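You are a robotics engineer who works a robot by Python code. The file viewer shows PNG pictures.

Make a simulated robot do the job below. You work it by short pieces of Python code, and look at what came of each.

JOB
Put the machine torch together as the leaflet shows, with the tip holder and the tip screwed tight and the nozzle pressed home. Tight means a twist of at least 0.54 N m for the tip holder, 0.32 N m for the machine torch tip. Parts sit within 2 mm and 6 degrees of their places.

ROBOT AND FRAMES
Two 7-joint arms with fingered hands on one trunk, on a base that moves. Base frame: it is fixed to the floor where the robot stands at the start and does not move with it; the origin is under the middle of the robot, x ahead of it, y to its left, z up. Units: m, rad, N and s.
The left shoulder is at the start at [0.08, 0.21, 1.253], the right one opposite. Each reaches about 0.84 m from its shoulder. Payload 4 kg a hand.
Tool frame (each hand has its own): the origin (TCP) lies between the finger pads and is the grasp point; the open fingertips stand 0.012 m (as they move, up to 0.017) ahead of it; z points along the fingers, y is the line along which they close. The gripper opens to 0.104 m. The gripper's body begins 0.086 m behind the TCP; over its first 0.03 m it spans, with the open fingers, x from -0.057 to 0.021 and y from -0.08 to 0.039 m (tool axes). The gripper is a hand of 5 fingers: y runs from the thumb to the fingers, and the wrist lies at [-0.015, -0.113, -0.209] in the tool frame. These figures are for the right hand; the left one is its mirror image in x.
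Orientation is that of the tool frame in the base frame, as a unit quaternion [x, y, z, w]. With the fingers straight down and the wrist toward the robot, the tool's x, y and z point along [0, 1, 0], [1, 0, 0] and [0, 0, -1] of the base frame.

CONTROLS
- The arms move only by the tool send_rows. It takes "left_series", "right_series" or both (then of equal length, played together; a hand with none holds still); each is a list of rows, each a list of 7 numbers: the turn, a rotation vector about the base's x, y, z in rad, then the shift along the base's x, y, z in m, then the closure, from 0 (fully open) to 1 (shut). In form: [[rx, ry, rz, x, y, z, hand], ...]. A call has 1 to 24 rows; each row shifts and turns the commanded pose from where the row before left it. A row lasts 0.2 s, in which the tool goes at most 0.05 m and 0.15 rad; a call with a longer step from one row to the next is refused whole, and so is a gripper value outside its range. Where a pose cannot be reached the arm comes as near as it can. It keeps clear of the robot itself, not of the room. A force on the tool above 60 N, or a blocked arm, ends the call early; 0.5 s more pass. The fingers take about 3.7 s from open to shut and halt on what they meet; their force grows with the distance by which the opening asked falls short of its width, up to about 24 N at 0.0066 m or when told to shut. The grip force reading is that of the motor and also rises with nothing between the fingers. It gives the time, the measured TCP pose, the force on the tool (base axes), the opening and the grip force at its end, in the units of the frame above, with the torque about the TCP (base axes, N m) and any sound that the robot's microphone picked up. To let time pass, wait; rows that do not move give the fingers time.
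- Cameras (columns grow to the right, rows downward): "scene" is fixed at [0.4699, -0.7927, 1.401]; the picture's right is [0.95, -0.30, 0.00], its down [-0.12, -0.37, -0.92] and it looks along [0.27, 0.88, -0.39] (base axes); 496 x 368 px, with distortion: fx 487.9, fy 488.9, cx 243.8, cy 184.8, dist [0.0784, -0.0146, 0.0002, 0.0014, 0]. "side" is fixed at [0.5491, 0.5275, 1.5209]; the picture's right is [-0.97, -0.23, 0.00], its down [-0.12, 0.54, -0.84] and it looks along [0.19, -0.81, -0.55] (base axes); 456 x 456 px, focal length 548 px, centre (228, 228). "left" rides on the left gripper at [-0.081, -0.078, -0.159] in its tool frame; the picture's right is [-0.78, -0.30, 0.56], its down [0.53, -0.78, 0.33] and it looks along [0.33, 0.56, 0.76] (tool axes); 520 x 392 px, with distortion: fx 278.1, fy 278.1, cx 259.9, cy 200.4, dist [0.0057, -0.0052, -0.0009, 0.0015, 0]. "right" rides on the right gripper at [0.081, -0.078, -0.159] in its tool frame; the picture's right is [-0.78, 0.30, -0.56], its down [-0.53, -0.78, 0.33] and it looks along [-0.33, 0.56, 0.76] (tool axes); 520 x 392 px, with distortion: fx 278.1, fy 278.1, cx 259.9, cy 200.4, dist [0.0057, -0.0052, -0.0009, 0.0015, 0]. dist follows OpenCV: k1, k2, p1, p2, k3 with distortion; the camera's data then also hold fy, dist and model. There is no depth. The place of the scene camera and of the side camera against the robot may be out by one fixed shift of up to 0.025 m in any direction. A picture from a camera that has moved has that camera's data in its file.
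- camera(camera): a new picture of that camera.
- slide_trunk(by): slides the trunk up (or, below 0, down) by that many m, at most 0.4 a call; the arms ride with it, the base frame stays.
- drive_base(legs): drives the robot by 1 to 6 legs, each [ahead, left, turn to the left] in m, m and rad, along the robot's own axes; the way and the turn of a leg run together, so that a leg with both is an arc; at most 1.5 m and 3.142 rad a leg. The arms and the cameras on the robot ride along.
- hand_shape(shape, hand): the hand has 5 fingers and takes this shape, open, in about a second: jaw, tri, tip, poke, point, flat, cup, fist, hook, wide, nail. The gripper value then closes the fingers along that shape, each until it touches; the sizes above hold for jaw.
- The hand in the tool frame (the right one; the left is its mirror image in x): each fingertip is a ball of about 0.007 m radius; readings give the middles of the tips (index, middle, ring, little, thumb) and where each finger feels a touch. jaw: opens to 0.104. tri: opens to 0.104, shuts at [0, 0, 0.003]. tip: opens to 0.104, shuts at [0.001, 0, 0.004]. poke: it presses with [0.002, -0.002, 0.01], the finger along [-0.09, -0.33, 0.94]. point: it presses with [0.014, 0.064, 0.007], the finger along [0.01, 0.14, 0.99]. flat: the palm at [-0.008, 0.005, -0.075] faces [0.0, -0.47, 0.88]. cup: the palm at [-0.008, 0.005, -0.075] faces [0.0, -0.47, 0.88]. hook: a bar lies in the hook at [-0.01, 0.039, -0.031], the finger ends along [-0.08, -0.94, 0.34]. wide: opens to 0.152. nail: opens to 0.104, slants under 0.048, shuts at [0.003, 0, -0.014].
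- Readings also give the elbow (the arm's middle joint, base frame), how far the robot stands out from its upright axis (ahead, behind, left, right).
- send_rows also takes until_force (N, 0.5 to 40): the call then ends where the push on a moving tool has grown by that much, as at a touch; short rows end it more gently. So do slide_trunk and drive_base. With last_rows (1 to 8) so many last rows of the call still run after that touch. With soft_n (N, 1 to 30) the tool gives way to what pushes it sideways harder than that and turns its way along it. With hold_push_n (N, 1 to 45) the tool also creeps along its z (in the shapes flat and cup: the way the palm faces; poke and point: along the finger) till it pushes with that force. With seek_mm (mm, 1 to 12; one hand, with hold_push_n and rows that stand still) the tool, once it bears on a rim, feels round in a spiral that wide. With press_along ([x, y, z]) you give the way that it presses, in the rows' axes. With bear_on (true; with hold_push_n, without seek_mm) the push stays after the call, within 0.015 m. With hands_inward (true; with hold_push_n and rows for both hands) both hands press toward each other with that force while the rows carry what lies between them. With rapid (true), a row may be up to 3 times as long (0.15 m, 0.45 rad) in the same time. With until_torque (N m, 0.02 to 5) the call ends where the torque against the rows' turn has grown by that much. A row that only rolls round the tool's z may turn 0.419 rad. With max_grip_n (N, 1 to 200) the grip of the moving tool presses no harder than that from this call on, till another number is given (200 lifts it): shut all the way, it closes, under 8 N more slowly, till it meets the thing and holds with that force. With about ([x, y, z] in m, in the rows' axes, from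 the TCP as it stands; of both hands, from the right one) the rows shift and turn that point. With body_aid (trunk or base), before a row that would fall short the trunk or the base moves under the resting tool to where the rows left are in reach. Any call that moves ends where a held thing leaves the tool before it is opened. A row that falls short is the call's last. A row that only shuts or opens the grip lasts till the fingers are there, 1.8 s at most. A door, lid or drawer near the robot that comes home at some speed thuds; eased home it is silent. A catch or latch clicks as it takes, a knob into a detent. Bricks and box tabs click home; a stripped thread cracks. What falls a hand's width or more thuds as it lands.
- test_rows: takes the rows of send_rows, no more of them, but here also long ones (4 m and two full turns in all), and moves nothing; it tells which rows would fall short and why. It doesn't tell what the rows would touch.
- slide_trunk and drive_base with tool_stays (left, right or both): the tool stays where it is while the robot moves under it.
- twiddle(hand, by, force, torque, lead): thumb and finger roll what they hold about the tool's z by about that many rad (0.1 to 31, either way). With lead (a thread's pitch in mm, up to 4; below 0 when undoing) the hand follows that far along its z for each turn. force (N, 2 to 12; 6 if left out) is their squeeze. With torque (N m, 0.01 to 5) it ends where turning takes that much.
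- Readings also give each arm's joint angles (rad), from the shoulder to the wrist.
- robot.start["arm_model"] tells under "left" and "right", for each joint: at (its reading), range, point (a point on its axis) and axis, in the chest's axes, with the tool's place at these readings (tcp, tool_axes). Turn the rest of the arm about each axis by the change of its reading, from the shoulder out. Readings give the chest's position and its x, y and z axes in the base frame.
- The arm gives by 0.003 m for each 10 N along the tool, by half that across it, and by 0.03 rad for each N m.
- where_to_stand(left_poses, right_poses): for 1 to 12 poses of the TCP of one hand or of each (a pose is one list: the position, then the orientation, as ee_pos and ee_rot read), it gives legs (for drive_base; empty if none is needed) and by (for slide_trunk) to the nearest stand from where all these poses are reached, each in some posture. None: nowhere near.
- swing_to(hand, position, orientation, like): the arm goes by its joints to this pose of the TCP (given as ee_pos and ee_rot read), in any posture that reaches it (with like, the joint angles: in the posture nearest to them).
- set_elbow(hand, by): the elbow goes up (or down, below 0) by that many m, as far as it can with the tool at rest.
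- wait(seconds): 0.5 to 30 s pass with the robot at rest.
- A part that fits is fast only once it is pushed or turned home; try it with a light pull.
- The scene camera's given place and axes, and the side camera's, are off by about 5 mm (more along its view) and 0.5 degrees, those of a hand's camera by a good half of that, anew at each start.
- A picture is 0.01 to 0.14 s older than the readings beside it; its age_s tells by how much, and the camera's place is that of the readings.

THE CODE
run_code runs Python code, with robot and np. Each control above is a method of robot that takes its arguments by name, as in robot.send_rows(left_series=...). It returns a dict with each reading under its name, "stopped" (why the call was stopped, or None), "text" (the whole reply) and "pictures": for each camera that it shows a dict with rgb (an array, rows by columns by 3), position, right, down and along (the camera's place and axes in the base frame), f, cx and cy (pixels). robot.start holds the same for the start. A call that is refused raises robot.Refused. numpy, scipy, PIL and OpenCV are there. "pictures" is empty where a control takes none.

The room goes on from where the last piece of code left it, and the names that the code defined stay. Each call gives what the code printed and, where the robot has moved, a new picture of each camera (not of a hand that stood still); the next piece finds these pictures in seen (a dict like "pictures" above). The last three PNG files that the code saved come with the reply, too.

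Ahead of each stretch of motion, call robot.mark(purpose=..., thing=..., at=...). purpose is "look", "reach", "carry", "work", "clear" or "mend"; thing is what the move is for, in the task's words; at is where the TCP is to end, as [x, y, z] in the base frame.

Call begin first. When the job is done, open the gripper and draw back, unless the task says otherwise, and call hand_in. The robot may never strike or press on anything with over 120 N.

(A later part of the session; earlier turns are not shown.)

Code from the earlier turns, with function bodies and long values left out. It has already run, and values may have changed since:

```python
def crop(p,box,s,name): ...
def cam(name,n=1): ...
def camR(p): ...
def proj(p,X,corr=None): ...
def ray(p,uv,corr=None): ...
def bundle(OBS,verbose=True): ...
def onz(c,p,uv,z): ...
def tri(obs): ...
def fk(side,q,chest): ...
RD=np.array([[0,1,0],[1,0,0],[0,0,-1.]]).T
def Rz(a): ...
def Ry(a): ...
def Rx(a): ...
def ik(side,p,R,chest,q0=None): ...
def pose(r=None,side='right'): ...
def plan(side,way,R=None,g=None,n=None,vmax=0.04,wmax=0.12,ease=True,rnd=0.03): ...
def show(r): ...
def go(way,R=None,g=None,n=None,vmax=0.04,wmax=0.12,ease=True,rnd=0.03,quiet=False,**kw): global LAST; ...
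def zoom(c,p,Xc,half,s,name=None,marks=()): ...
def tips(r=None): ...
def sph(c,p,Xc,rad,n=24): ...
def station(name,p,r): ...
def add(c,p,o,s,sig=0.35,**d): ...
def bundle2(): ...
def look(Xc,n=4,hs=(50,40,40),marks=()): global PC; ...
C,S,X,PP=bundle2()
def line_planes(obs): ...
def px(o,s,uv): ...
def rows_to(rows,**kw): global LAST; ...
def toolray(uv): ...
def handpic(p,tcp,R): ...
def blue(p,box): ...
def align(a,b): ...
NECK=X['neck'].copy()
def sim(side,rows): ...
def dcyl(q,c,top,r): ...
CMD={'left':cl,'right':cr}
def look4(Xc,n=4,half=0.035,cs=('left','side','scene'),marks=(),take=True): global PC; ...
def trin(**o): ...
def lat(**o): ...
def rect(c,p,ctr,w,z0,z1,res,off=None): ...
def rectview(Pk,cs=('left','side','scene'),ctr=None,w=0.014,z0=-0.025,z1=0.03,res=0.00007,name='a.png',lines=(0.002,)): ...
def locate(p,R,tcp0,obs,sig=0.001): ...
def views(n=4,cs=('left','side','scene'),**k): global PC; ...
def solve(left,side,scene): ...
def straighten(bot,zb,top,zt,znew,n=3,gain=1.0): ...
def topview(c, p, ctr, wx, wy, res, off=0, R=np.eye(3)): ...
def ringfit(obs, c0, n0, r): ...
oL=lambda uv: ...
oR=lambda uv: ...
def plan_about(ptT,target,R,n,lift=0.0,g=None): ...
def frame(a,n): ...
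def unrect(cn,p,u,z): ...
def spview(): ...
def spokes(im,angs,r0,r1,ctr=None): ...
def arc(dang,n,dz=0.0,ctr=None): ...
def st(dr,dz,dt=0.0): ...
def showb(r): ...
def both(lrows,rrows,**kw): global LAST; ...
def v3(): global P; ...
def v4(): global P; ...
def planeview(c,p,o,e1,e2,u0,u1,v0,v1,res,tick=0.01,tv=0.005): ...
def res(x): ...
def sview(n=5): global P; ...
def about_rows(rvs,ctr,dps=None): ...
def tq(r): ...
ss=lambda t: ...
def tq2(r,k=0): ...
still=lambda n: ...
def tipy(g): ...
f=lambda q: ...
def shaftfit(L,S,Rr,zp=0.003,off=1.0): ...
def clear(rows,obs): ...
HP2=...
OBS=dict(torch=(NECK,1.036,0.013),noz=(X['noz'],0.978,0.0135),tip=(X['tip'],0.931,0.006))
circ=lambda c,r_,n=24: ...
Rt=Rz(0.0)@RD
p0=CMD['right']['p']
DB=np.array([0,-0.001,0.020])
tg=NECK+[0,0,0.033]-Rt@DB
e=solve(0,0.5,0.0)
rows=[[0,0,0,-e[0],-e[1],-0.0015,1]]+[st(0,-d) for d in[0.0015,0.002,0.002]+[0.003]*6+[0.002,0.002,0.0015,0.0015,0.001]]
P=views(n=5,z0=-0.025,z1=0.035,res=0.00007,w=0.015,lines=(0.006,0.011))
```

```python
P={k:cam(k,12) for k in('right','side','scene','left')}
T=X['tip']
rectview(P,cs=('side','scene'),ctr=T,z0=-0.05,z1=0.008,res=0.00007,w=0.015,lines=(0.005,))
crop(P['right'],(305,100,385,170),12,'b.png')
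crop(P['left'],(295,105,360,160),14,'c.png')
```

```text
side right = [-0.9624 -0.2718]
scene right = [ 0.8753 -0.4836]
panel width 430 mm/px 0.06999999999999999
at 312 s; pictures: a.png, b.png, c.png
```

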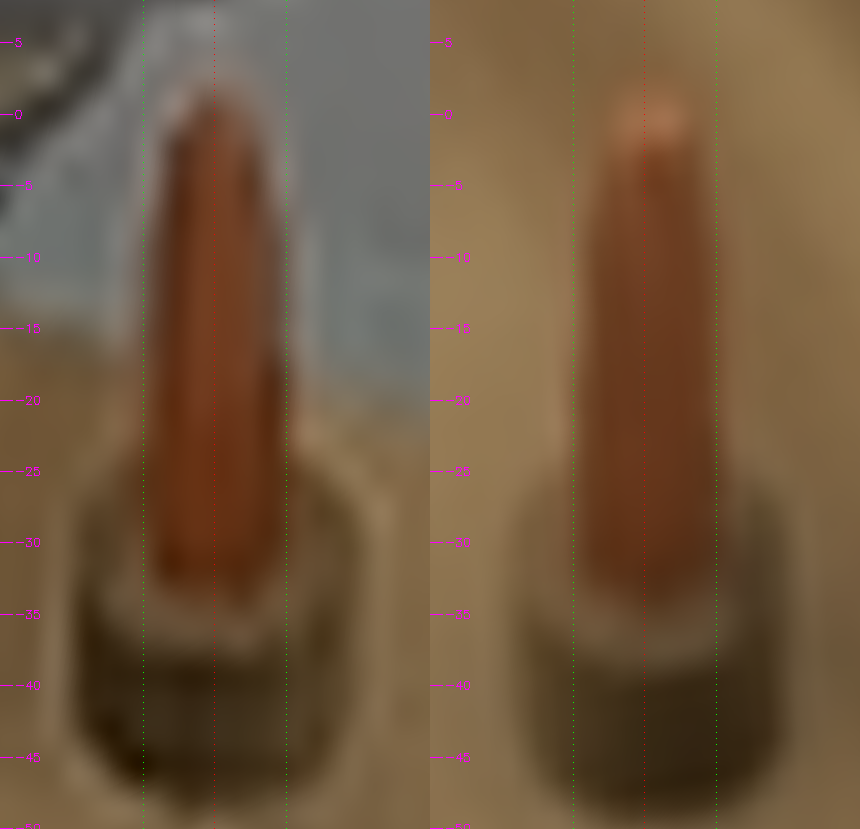

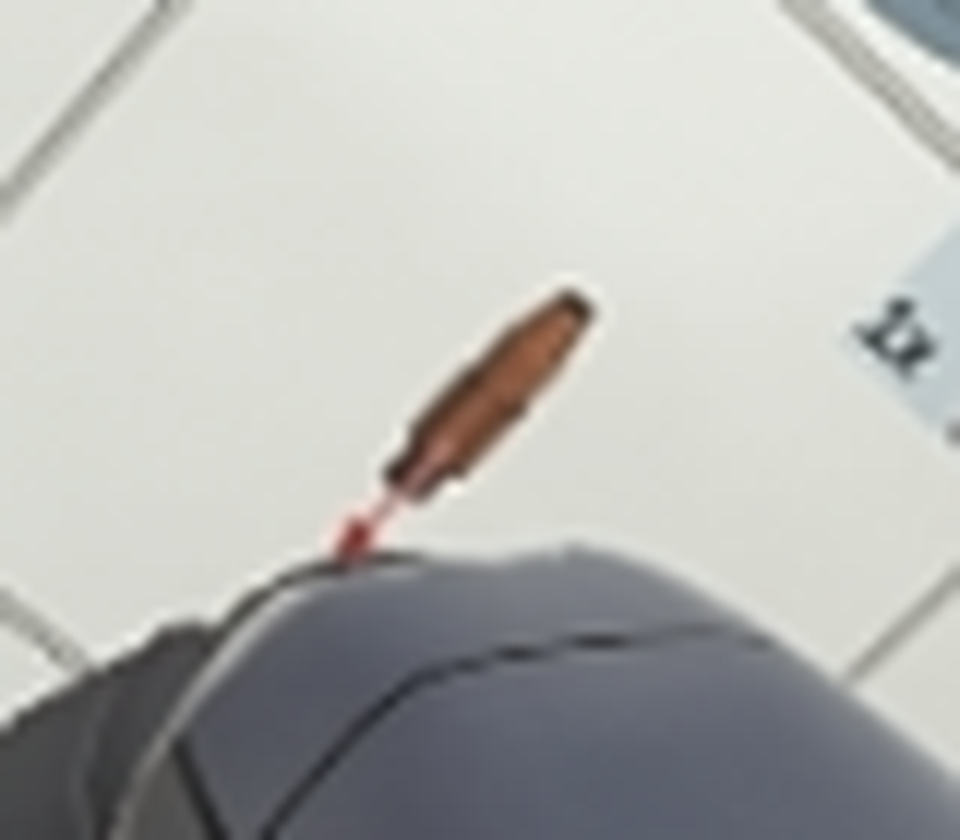

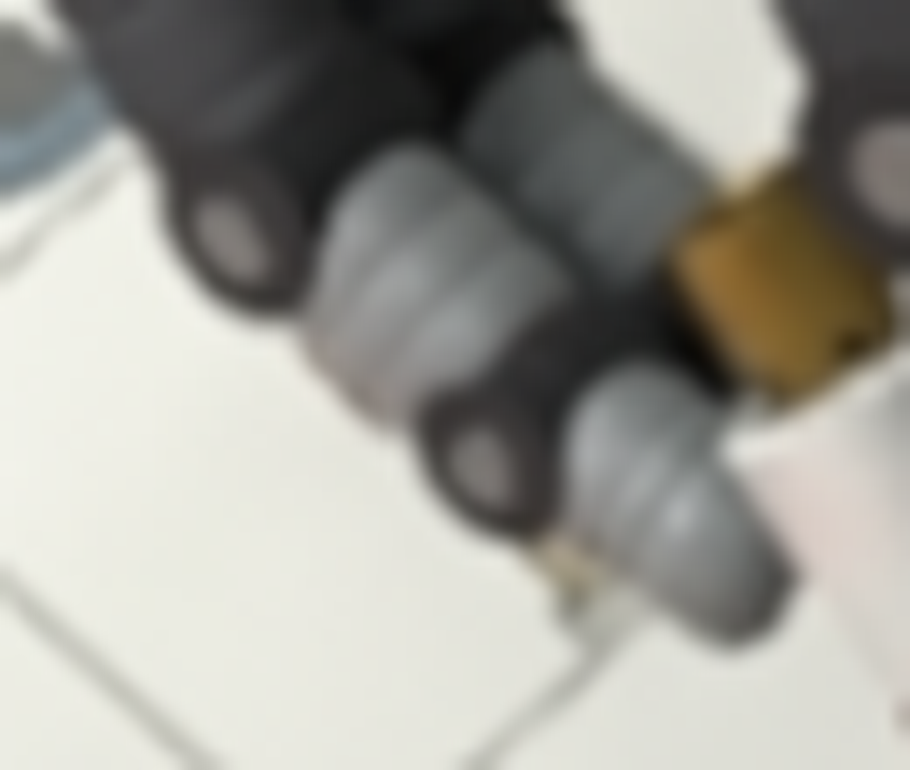

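```python
p0=CMD['right']['p']
robot.mark(purpose='clear',thing='gas diffuser',at=[float(v) for v in p0+[0,-0.03,0.055]])
r=rows_to([[0]*6+[0.68]])
r=go([p0+[0,0,0.045],p0+[0,-0.03,0.055]],Rz(-0.05)@RD,0.4,n=6,rnd=0.015,quiet=True)
r=robot.hand_shape(shape='tip',hand='right'); CMD['right']['g']=0.0
Rk=Rz(-0.2)@RD; TP=np.array([0.0004,-0.0003,0.003])
T=X['tip']+[0.0002,-0.0008,0]
pre=T+[0,0,0.014]-Rk@TP
rows,c=plan('right',[[0.765,-0.22,1.02],pre+[0,0,0.02],pre],Rk,0.74,n=15,rnd=0.05)
HP2s=HP2; HP2=HP2+[([0.01,0.06,-0.01],0.01)]; clear(rows,OBS); HP2=HP2s
print(robot.test_rows(right_series=rows)['text'][:100])
robot.mark(purpose='reach',thing='machine torch tip',at=[float(v) for v in pre-[0,0,0.027]])
r=rows_to(rows,max_grip_n=8)
P={k:cam(k,5) for k in('right','side','scene')}
P['right']=handpic(P['right'],CMD['right']['p'],CMD['right']['R'])
rectview(P,cs=('right','side','scene'),ctr=T,z0=-0.04,z1=0.03,res=0.0001,w=0.024,lines=(0.005,))
zoom('right',P['right'],T,(60,50),8,'b.png',marks=[[T,T-[0,0,0.013],T-[0,0,0.031]]]);
```

```text
t 313.9 stop: None | pos [0.7728 0.031  1.0187] rot [ 0.0269  0.0212 -0.0028] | cmd [0.7728 0.0313 1.019 ]
    right_ft_force: [-0.4, 0.6, -0.7]
    right_mean force: [0.14, 0.52, 0.16]
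    right_torque: [0.01, -0.02, -0.01]
    right_finger_gap: 0.0332
    right_finger_force: 0.1
    right_fingertips: [[0.0097, 0.022, 0.0035], [-0.0073, 0.023, 0.0044], [-0.0249, -0.0084, -0.0572], [-0.0368, -0.0092, -0.0626], [-0.0001, -0.0251, 0.0026]]
    right_joint angles: [0.375, 1.646, -2.026, 1.504, 0.983, -0.908, 1.48]
    right joints allow a turn about the tool's z of: [2.094, -0.524]
{'torch': np.float64(34.9), 'noz': np.float64(38.6), 'tip': np.float64(17.0)}
every row is in reach
right fingertips at the last pose, as now bent (base frame): [[0.825, -0.263, 
t 320.6 stop: None | pos [ 0.7695 -0.2511  0.9465] rot [ 0.0057  0.     -0.1998] | cmd [ 0.7695 -0.2526  0.9472]
    right_ft_force: [0.0, -0.9, -0.2]
    right_torque: [0.0, 0.01, 0.0]
    right_finger_gap: 0.0271
    right_finger_force: 0.0
    right_fingertips: [[0.0, 0.0209, 0.0038], [-0.0091, -0.004, -0.046], [-0.025, -0.0073, -0.0556], [-0.0355, -0.008, -0.0618], [0.0001, -0.0215, 0.0031]]
    right_joint angles: [0.956, 1.534, -2.196, 1.407, 0.869, -0.534, 1.236]
    right joints allow a turn about the tool's z of: [2.269, -0.175]
right right = [-0.8435 -0.5372]
side right = [-0.9624 -0.2717]
scene right = [ 0.8748 -0.4844]
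panel width 481 mm/px 0.1
b.png right origin (179, 206) scale 8
at 321 s; pictures: scene, right, side, a.png, b.png
```

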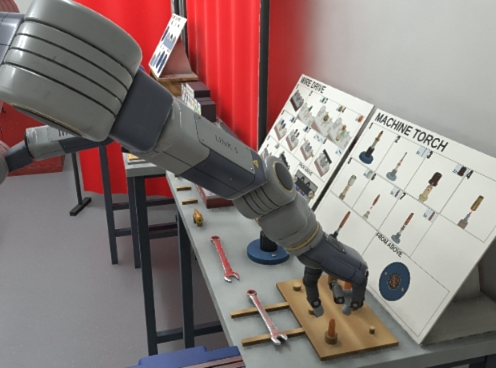

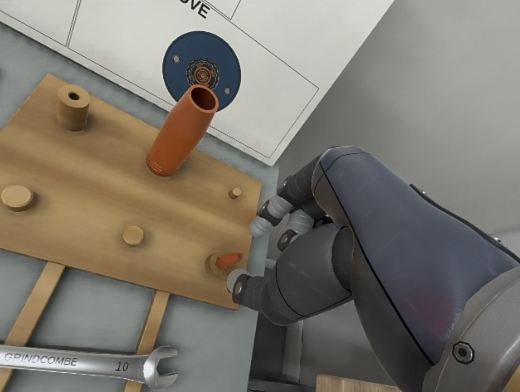

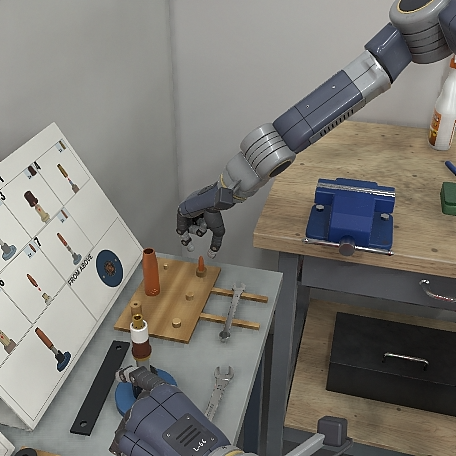

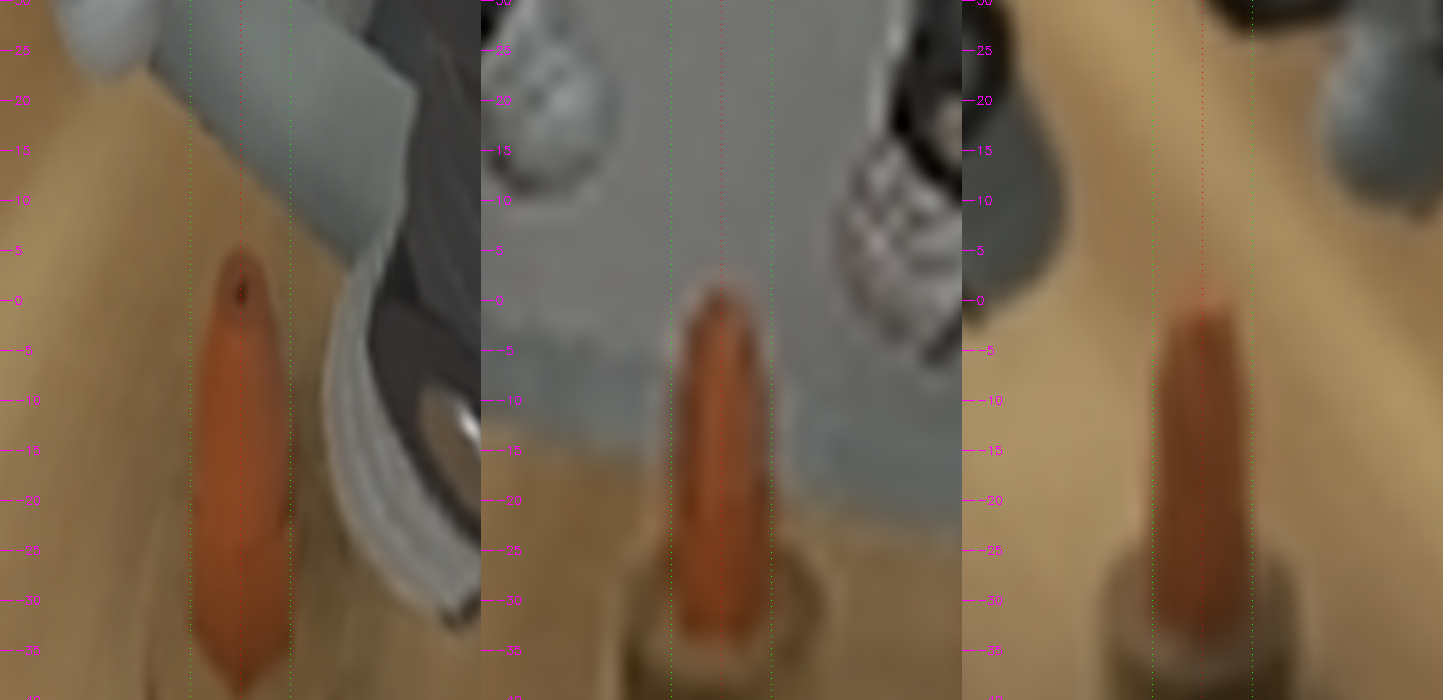

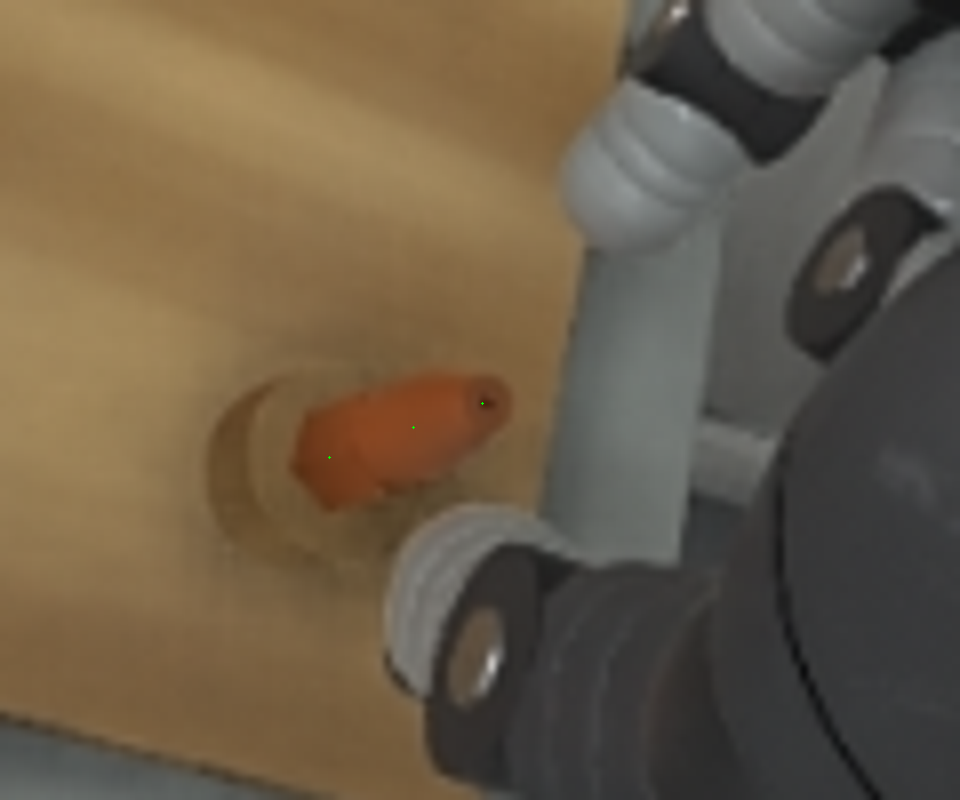

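```python
T=T+0.0003*np.array([0.537,-0.843,0])
tg=T-[0,0,0.0128]-Rk@TP
r=go([tg],Rk,0.84,n=5)
P={k:cam(k,5) for k in('right','side','scene')}
P['right']=handpic(P['right'],CMD['right']['p'],CMD['right']['R'])
rectview(P,cs=('right','side','scene'),ctr=T,z0=-0.045,z1=0.02,res=0.0001,w=0.024,lines=(0.005,))
zoom('right',P['right'],T,(60,50),8,'b.png',marks=[[T,T-[0,0,0.013],T-[0,0,0.031]],[CMD['right']['p']+Rk@np.array(t) for t in r['right_fingertips']]]);
```

```text
t 322.1 stop: None | pos [ 0.7713 -0.2517  0.9194] rot [ 0.0071 -0.0014 -0.1969] | cmd [ 0.7696 -0.2528  0.9204]
    right_ft_force: [-0.2, 0.1, 0.1]
    right_torque: [-0.01, -0.01, 0.01]
    right_finger_gap: 0.0167
    right_finger_force: 0.1
    right_fingertips: [[0.0005, 0.0106, 0.0028], [-0.0079, -0.0037, -0.0489], [-0.025, -0.0066, -0.0573], [-0.036, -0.008, -0.0632], [-0.0002, -0.0116, 0.0022]]
    right_touch: [[0.001, 0.0047, 0.0023], -, -, -, [0.0004, -0.0056, 0.002]]
    right_joint angles: [0.949, 1.452, -2.197, 1.349, 0.798, -0.518, 1.248]
    right joints allow a turn about the tool's z of: [2.094, -0.175]
right right = [-0.8435 -0.5372]
side right = [-0.9623 -0.2718]
scene right = [ 0.8746 -0.4848]
panel width 481 mm/px 0.1
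b.png right origin (199, 199) scale 8
at 322 s; pictures: scene, right, side, a.png, b.png
```

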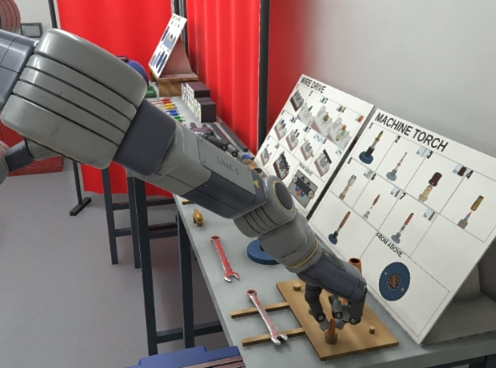

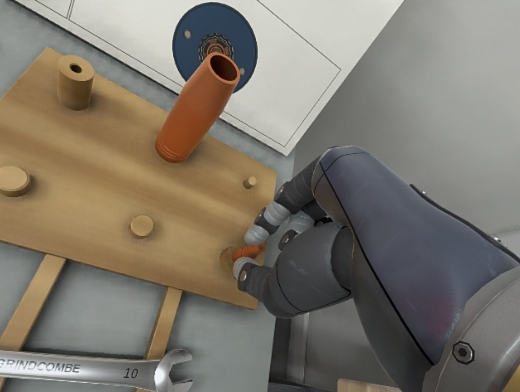

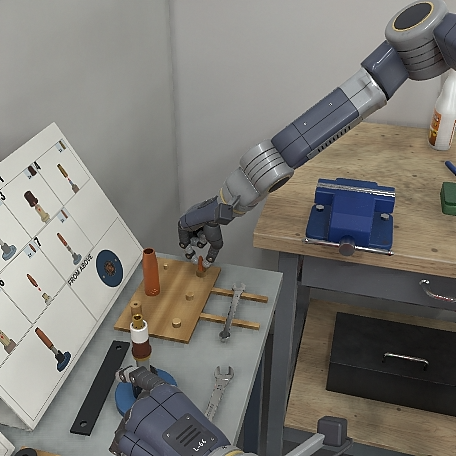

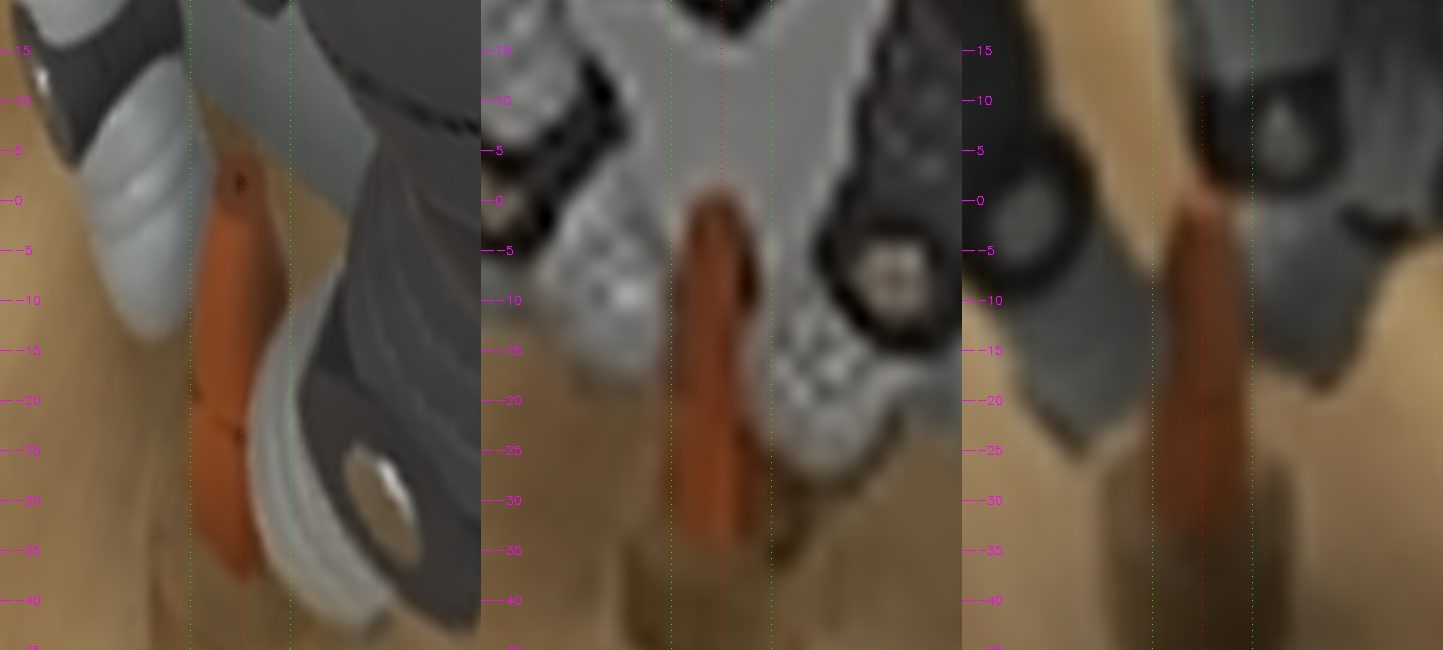

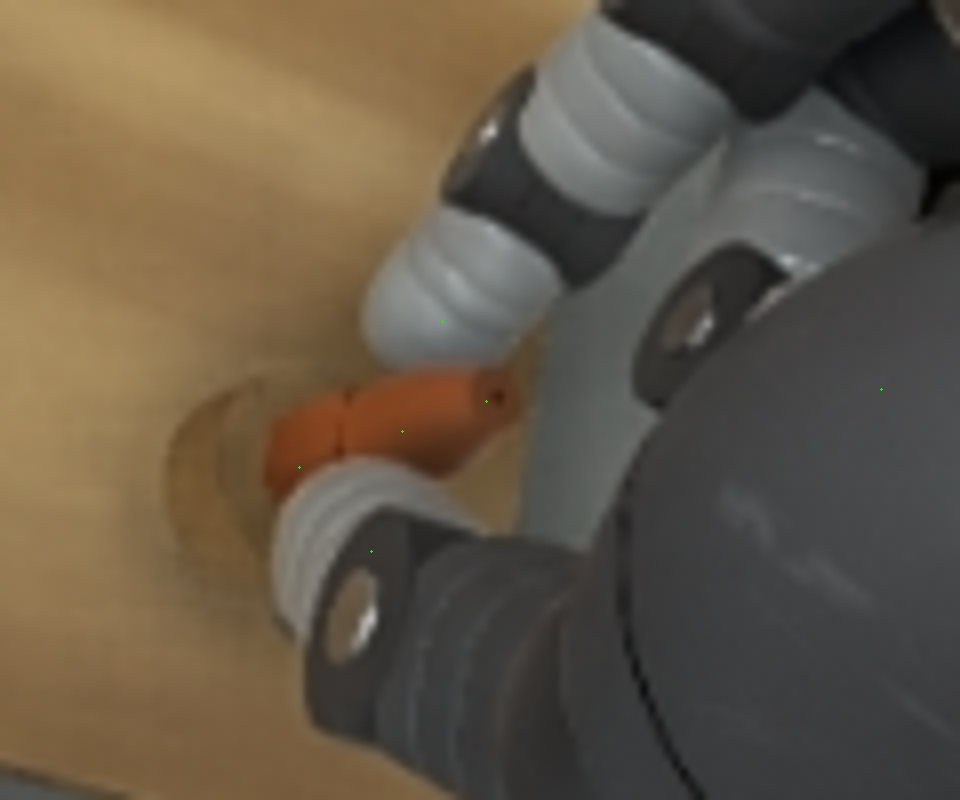

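```python
r=rows_to([[0]*6+[1.0]]*2,max_grip_n=8)
robot.mark(purpose='carry',thing='machine torch tip',at=[float(v) for v in NECK+[0,0,0.055]])
r=rows_to([st(0,d) for d in(0.002,0.003,0.004,0.005,0.005)])
P={k:cam(k,5) for k in('right','side','scene')}
P['right']=handpic(P['right'],CMD['right']['p'],CMD['right']['R'])
rectview(P,cs=('right','side','scene'),ctr=T+[0,0,0.019],z0=-0.055,z1=0.01,res=0.0001,w=0.024,lines=(0.005,))
zoom('right',P['right'],T+[0,0,0.019],(60,50),8,'b.png');
```

```text
t 323.8 stop: None | pos [ 0.7715 -0.2518  0.9196] rot [ 0.0043 -0.0014 -0.1969] | cmd [ 0.7696 -0.2528  0.9204]
    right_ft_force: [-0.6, -0.3, 0.1]
    right_mean force: [-0.12, 0.06, 0.21]
    right_torque: [-0.02, 0.02, -0.05]
    right_finger_gap: 0.0051
    right_finger_force: 8.3
    right_fingertips: [[0.0002, 0.0092, 0.0034], [-0.0088, -0.0029, -0.0538], [-0.0243, -0.0074, -0.0617], [-0.0366, -0.0074, -0.0679], [-0.0002, -0.0104, 0.0021]]
    right_touch: [[0.0006, 0.0045, 0.0048], -, -, -, [-0.0004, -0.0053, 0.0036]]
    right_joint angles: [0.949, 1.452, -2.197, 1.349, 0.796, -0.52, 1.25]
    right joints allow a turn about the tool's z of: [2.094, -0.175]
t 325.3 stop: None | pos [ 0.7704 -0.2511  0.9388] rot [ 0.0043 -0.0014 -0.1969] | cmd [ 0.7696 -0.2528  0.9394]
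    right_ft_force: [0.1, 0.2, -0.6]
    right_torque: [0.04, -0.03, 0.02]
    right_finger_gap: 0.0041
    right_finger_force: 7.9
    right_fingertips: [[0.0002, 0.0092, 0.0034], [-0.0085, -0.002, -0.0583], [-0.0248, -0.0048, -0.0662], [-0.0368, -0.0048, -0.0709], [-0.0002, -0.0104, 0.0021]]
    right_touch: [[0.0006, 0.0046, 0.0049], -, -, -, [0.0, -0.0054, 0.0035]]
    right_joint angles: [0.955, 1.513, -2.199, 1.393, 0.843, -0.529, 1.248]
    right joints allow a turn about the tool's z of: [2.269, -0.175]
right right = [-0.8435 -0.5372]
side right = [-0.9623 -0.2718]
scene right = [ 0.8746 -0.4848]
panel width 481 mm/px 0.1
b.png right origin (199, 199) scale 8
at 325 s; pictures: scene, right, side, a.png, b.png
```

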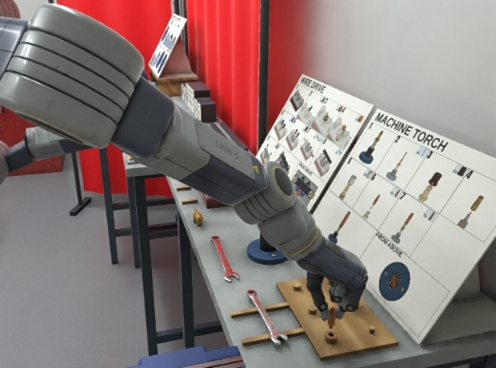

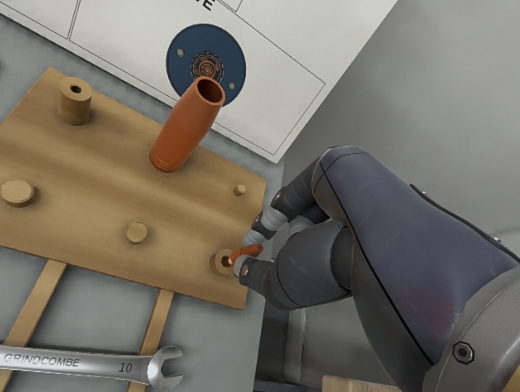

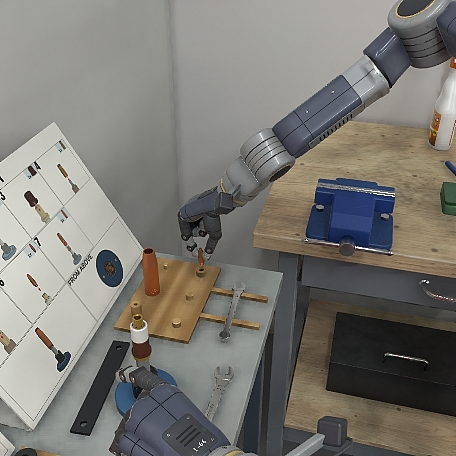

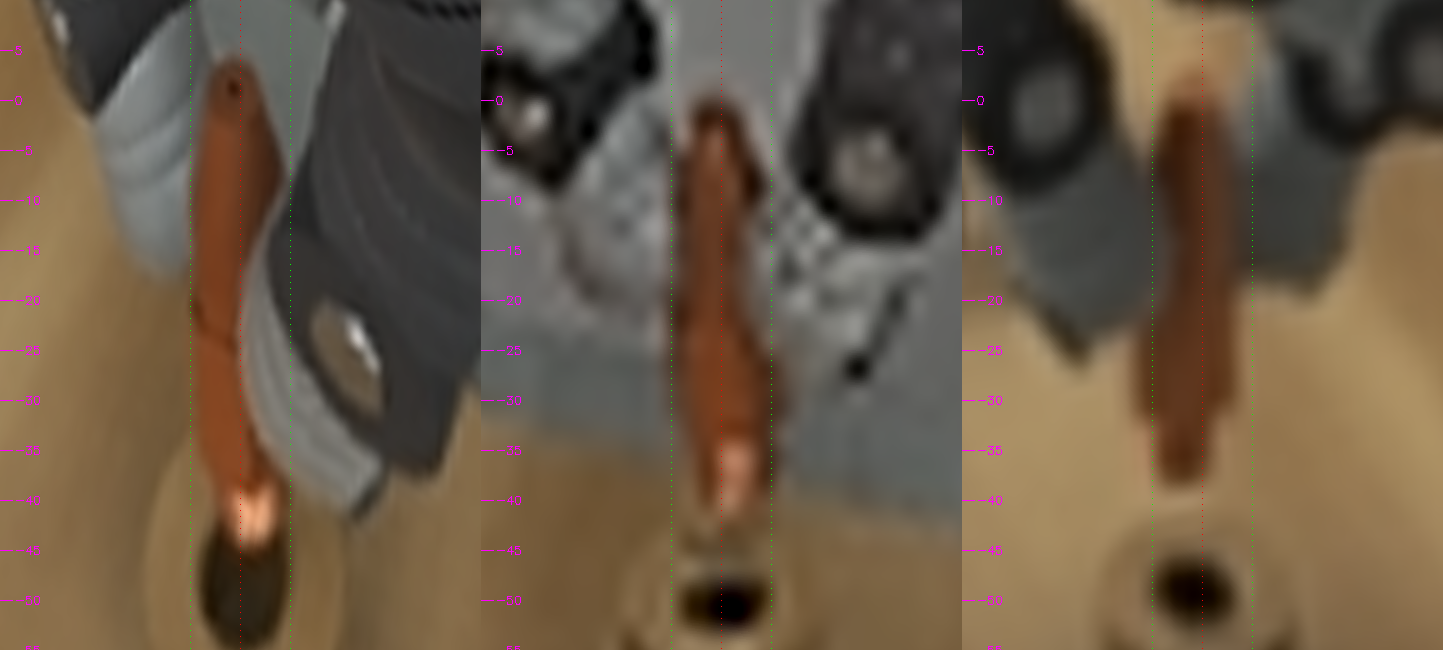

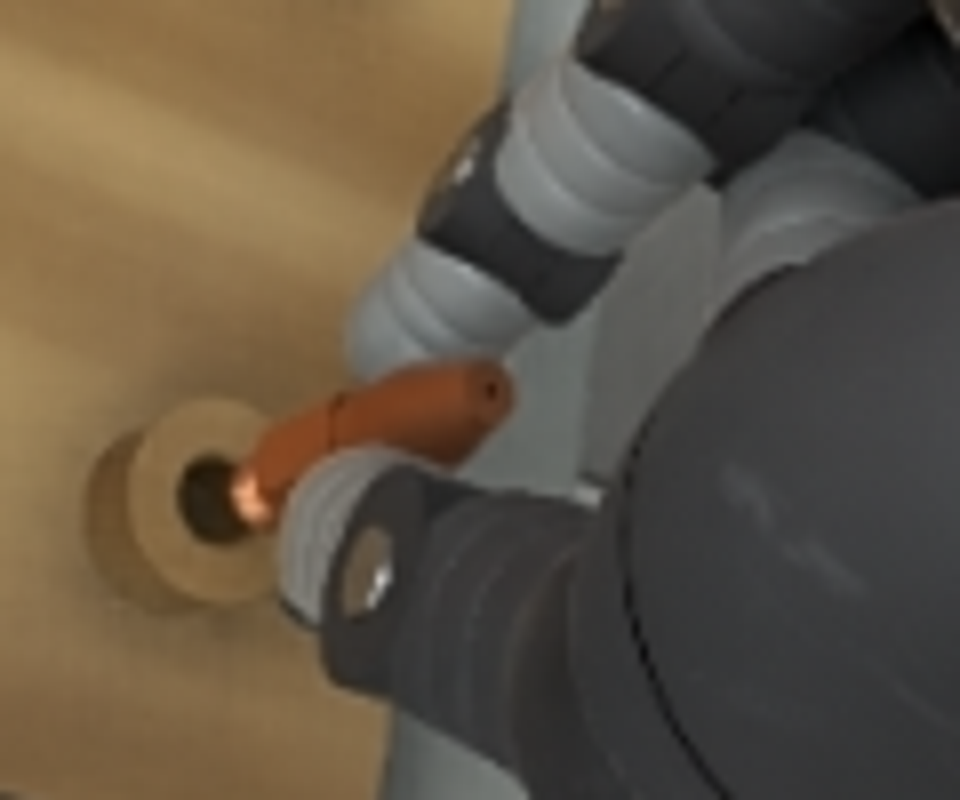

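```python
TB=np.array([0.0,-0.0018,0.0282]); TT=np.array([0.0008,0.0,-0.0102])
R0=Rz(0.05)@RD; up=R0@(TT-TB); up/=np.linalg.norm(up); Rt=align(up,np.array([0,0,1.]))@R0
tg=NECK+[0,0.001,0.0325]-Rt@TB; p0=CMD['right']['p']
rows,c=plan('right',[p0+[0,0.01,0.06],[0.772,-0.06,1.085],tg+[0,0,0.016],tg],Rt,1.0,n=17,rnd=0.03)
clear(rows,OBS); print(robot.test_rows(right_series=rows)['text'][:100])
r=rows_to(rows)
P=views(n=6,z0=0.015,z1=0.078,res=0.00007,w=0.015,lines=(0.003,0.006))
crop(P['right'],(190,200,310,300),8,'b.png')
```

```text
{'torch': np.float64(22.6), 'noz': np.float64(39.7), 'tip': np.float64(15.0)}
every row is in reach
right fingertips at the last pose, as now bent (base frame): [[0.781, 0.035, 1
t 329.6 stop: None | pos [0.7732 0.033  1.0689] rot [ 0.0255 -0.0481  0.0495] | cmd [0.7723 0.0332 1.068 ]
    right_ft_force: [0.2, 0.5, -0.1]
    right_torque: [-0.01, 0.04, -0.01]
    right_finger_gap: 0.0033
    right_finger_force: 7.7
    right_fingertips: [[0.0002, 0.0092, 0.0034], [-0.0085, -0.002, -0.0583], [-0.0248, -0.0048, -0.0662], [-0.0368, -0.0048, -0.0709], [0.0008, -0.0112, 0.0032]]
    right_touch: [[0.0003, 0.0037, 0.0045], -, -, -, [0.0005, -0.0045, 0.0036]]
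    right_joint angles: [0.438, 1.7, -1.922, 1.599, 0.96, -0.962, 1.429]
    right joints allow a turn about the tool's z of: [2.269, -0.524]
left right = [-0.5323 -0.8466]
side right = [-0.9119 -0.4104]
scene right = [ 0.9392 -0.3434]
panel width 430 mm/px 0.06999999999999999
at 330 s; pictures: scene, right, side, a.png, b.png
```

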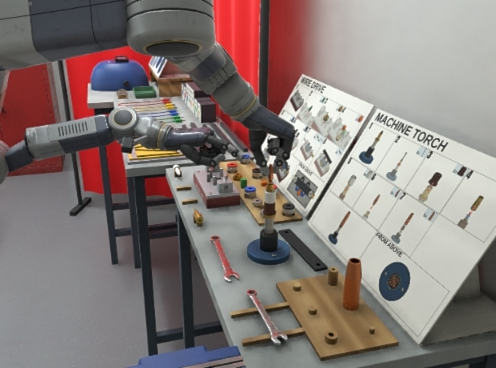

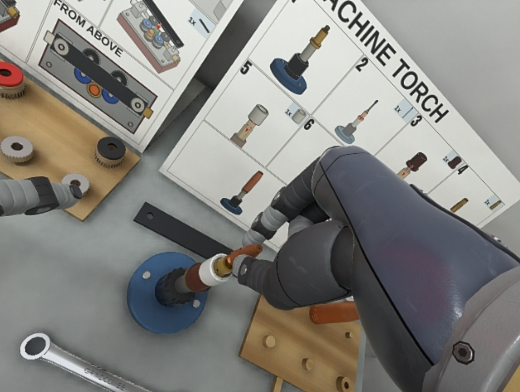

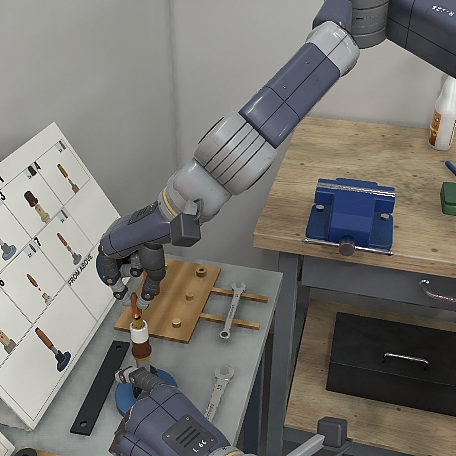

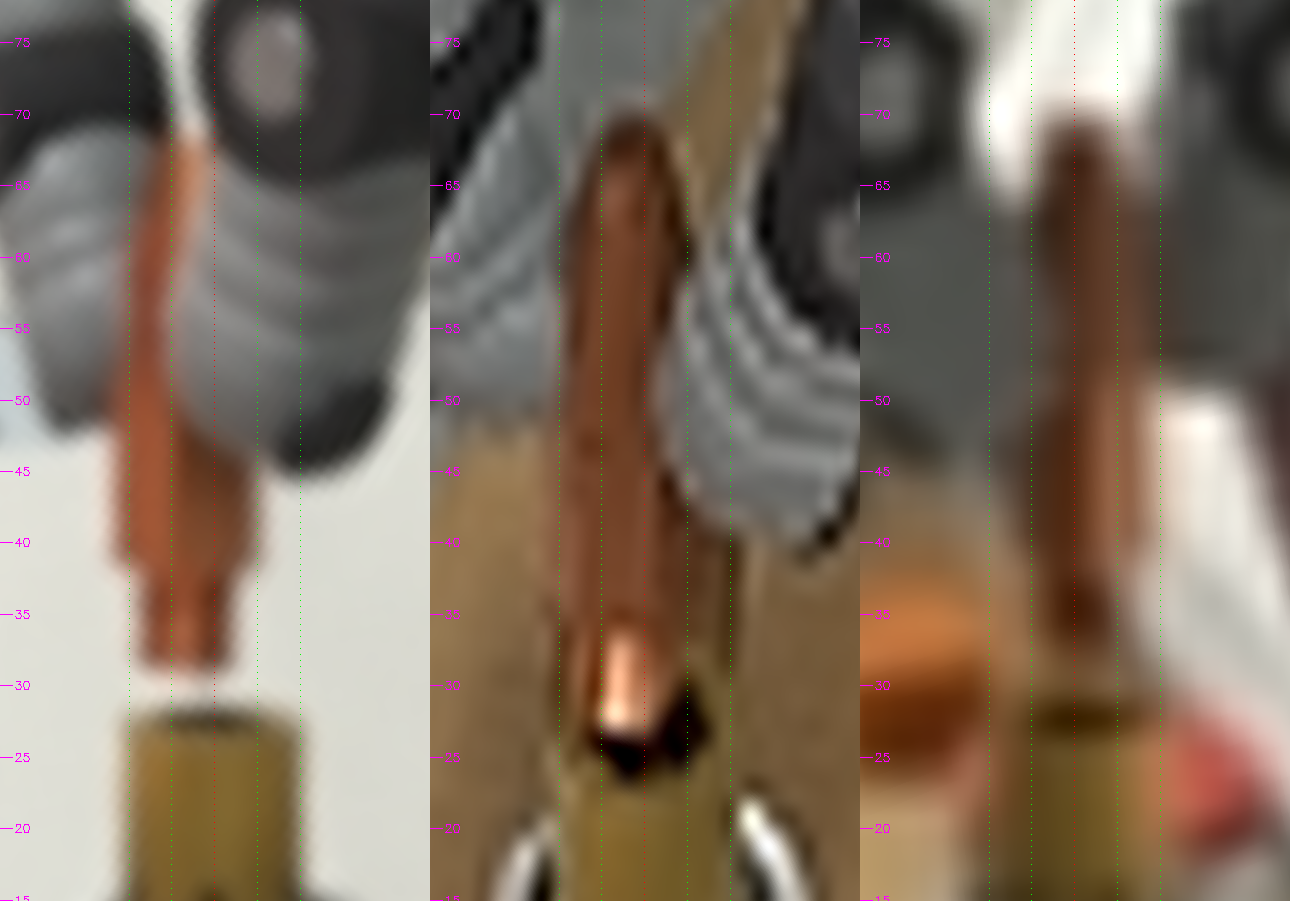

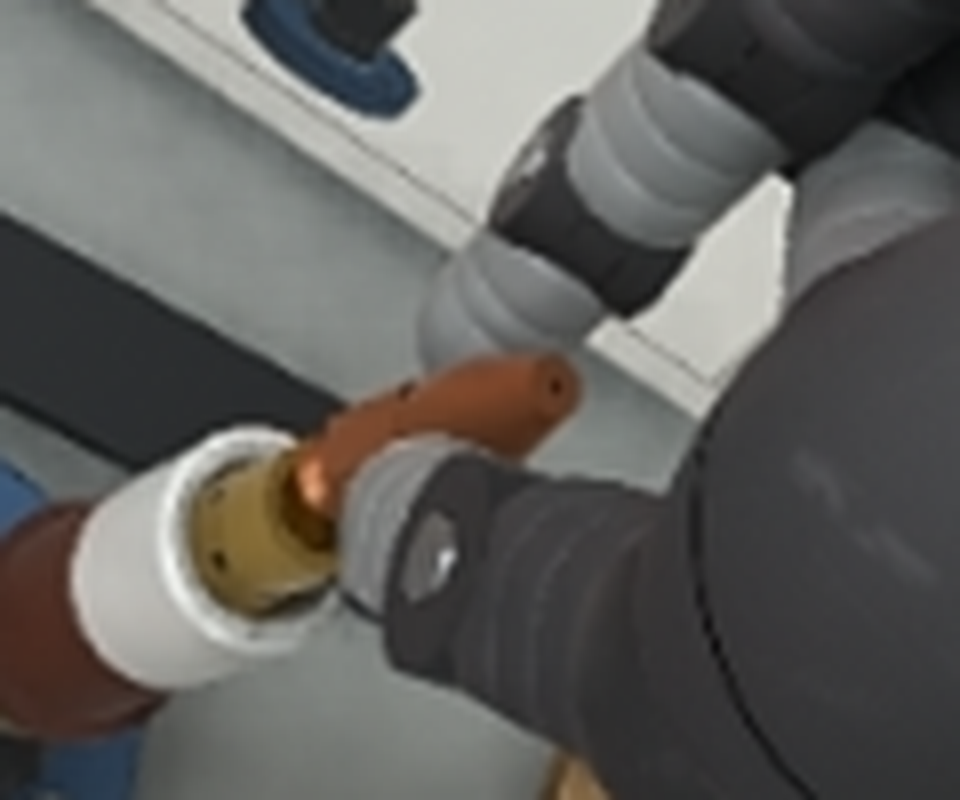

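```python
e=solve(-1.9,-1.65,0.35); print(e)
r=go([CMD['right']['p']+[-e[0],-e[1],-0.002]],n=2)
P=views(n=6,z0=0.015,z1=0.078,res=0.00007,w=0.015,lines=(0.003,0.006))
```

```text
[0.001  0.0016]
t 330.5 stop: None | pos [0.7718 0.0313 1.0659] rot [ 0.0255 -0.0481  0.0495] | cmd [0.7713 0.0316 1.066 ]
    right_ft_force: [-0.2, 0.3, 0.3]
    right_torque: [-0.01, 0.01, 0.04]
    right_finger_gap: 0.0034
    right_finger_force: 7.7
    right_fingertips: [[0.0002, 0.0092, 0.0034], [-0.0085, -0.002, -0.0583], [-0.0248, -0.0048, -0.0662], [-0.0368, -0.0048, -0.0709], [0.0001, -0.0109, 0.0027]]
    right_touch: [[0.0011, 0.0051, 0.0052], -, -, -, [0.0006, -0.005, 0.0043]]
    right_joint angles: [0.445, 1.695, -1.925, 1.607, 0.949, -0.962, 1.436]
    right joints allow a turn about the tool's z of: [2.269, -0.524]
left right = [-0.5323 -0.8466]
side right = [-0.9119 -0.4104]
scene right = [ 0.9392 -0.3434]
panel width 430 mm/px 0.06999999999999999
at 330 s; pictures: scene, side, a.png
```

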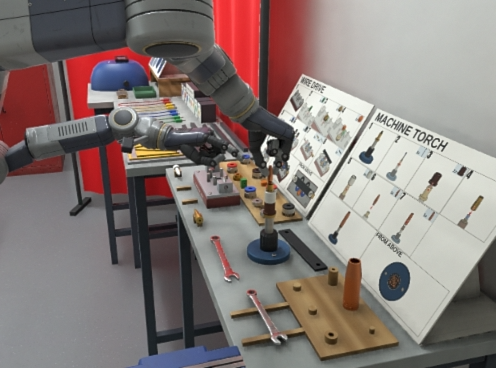

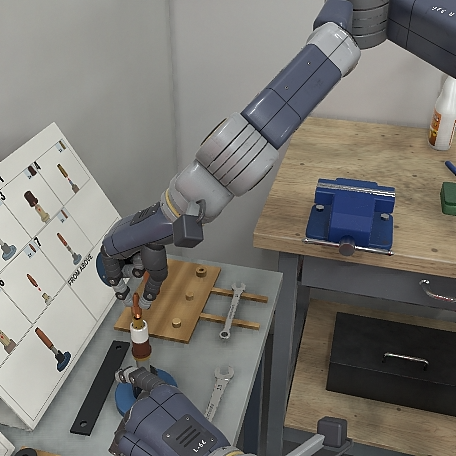

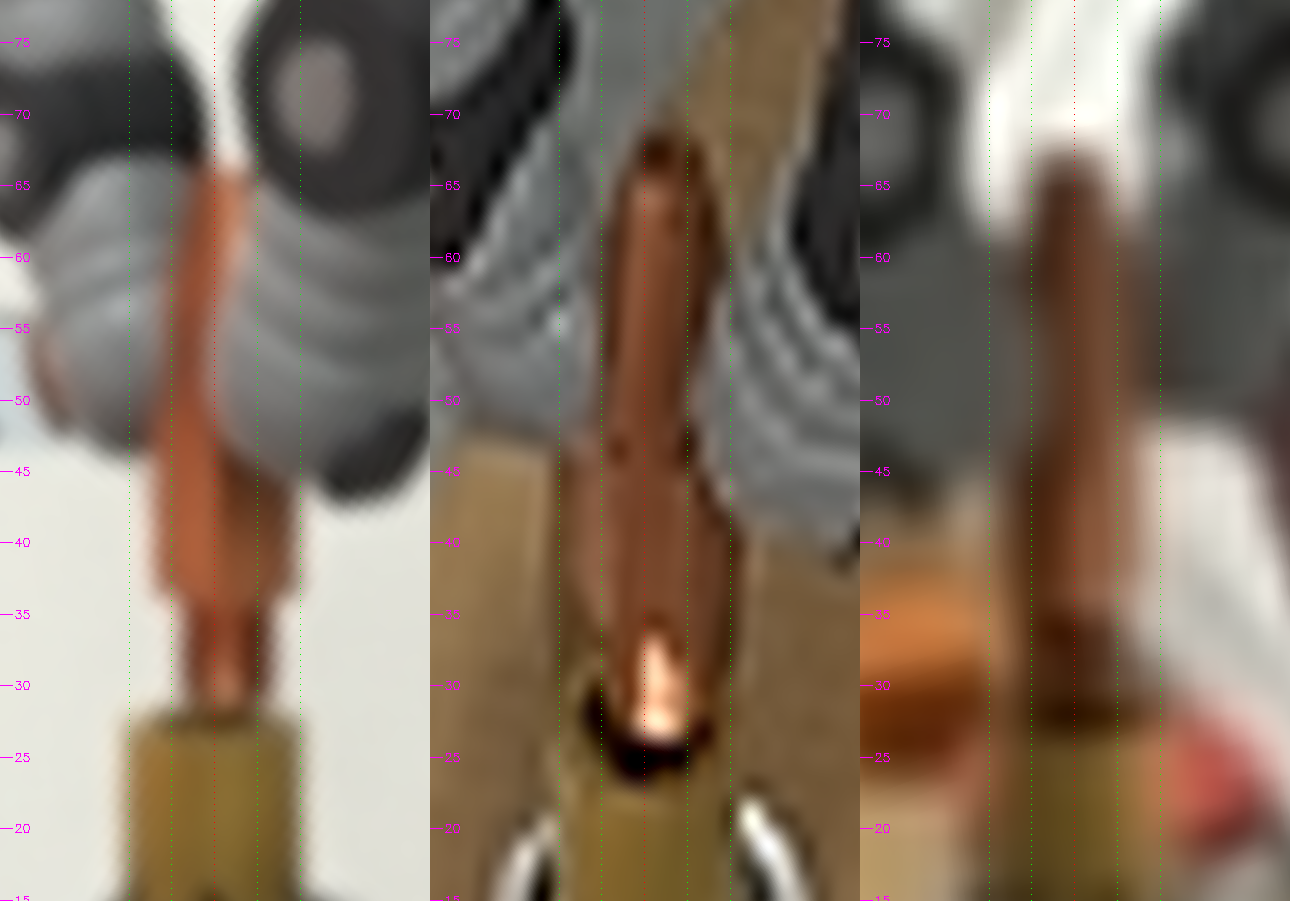

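```python
e=solve(0.9,0.85,-0.2)*0.85; print(e)
r=go([CMD['right']['p']+[-e[0],-e[1],-0.0012]],n=1)
P=views(n=6,z0=0.015,z1=0.078,res=0.00007,w=0.015,lines=(0.003,0.006))
```

```text
[-0.0004 -0.0006]
t 330.8 stop: None | pos [0.7713 0.0329 1.0648] rot [ 0.0255 -0.0453  0.0523] | cmd [0.7717 0.0322 1.0648]
    right_ft_force: [0.8, -0.9, -0.2]
    right_torque: [0.01, -0.02, 0.01]
    right_finger_gap: 0.0034
    right_finger_force: 8.0
    right_fingertips: [[0.0002, 0.0092, 0.0034], [-0.0085, -0.002, -0.0583], [-0.0248, -0.0048, -0.0662], [-0.0368, -0.0048, -0.0709], [0.0001, -0.0109, 0.0027]]
    right_touch: [[0.0001, 0.0053, 0.005], -, -, -, [0.0005, -0.0048, 0.0044]]
    right_joint angles: [0.442, 1.693, -1.925, 1.602, 0.949, -0.96, 1.435]
    right joints allow a turn about the tool's z of: [2.269, -0.524]
left right = [-0.5323 -0.8466]
side right = [-0.9119 -0.4104]
scene right = [ 0.9392 -0.3434]
panel width 430 mm/px 0.06999999999999999
at 331 s; pictures: scene, side, a.png
```

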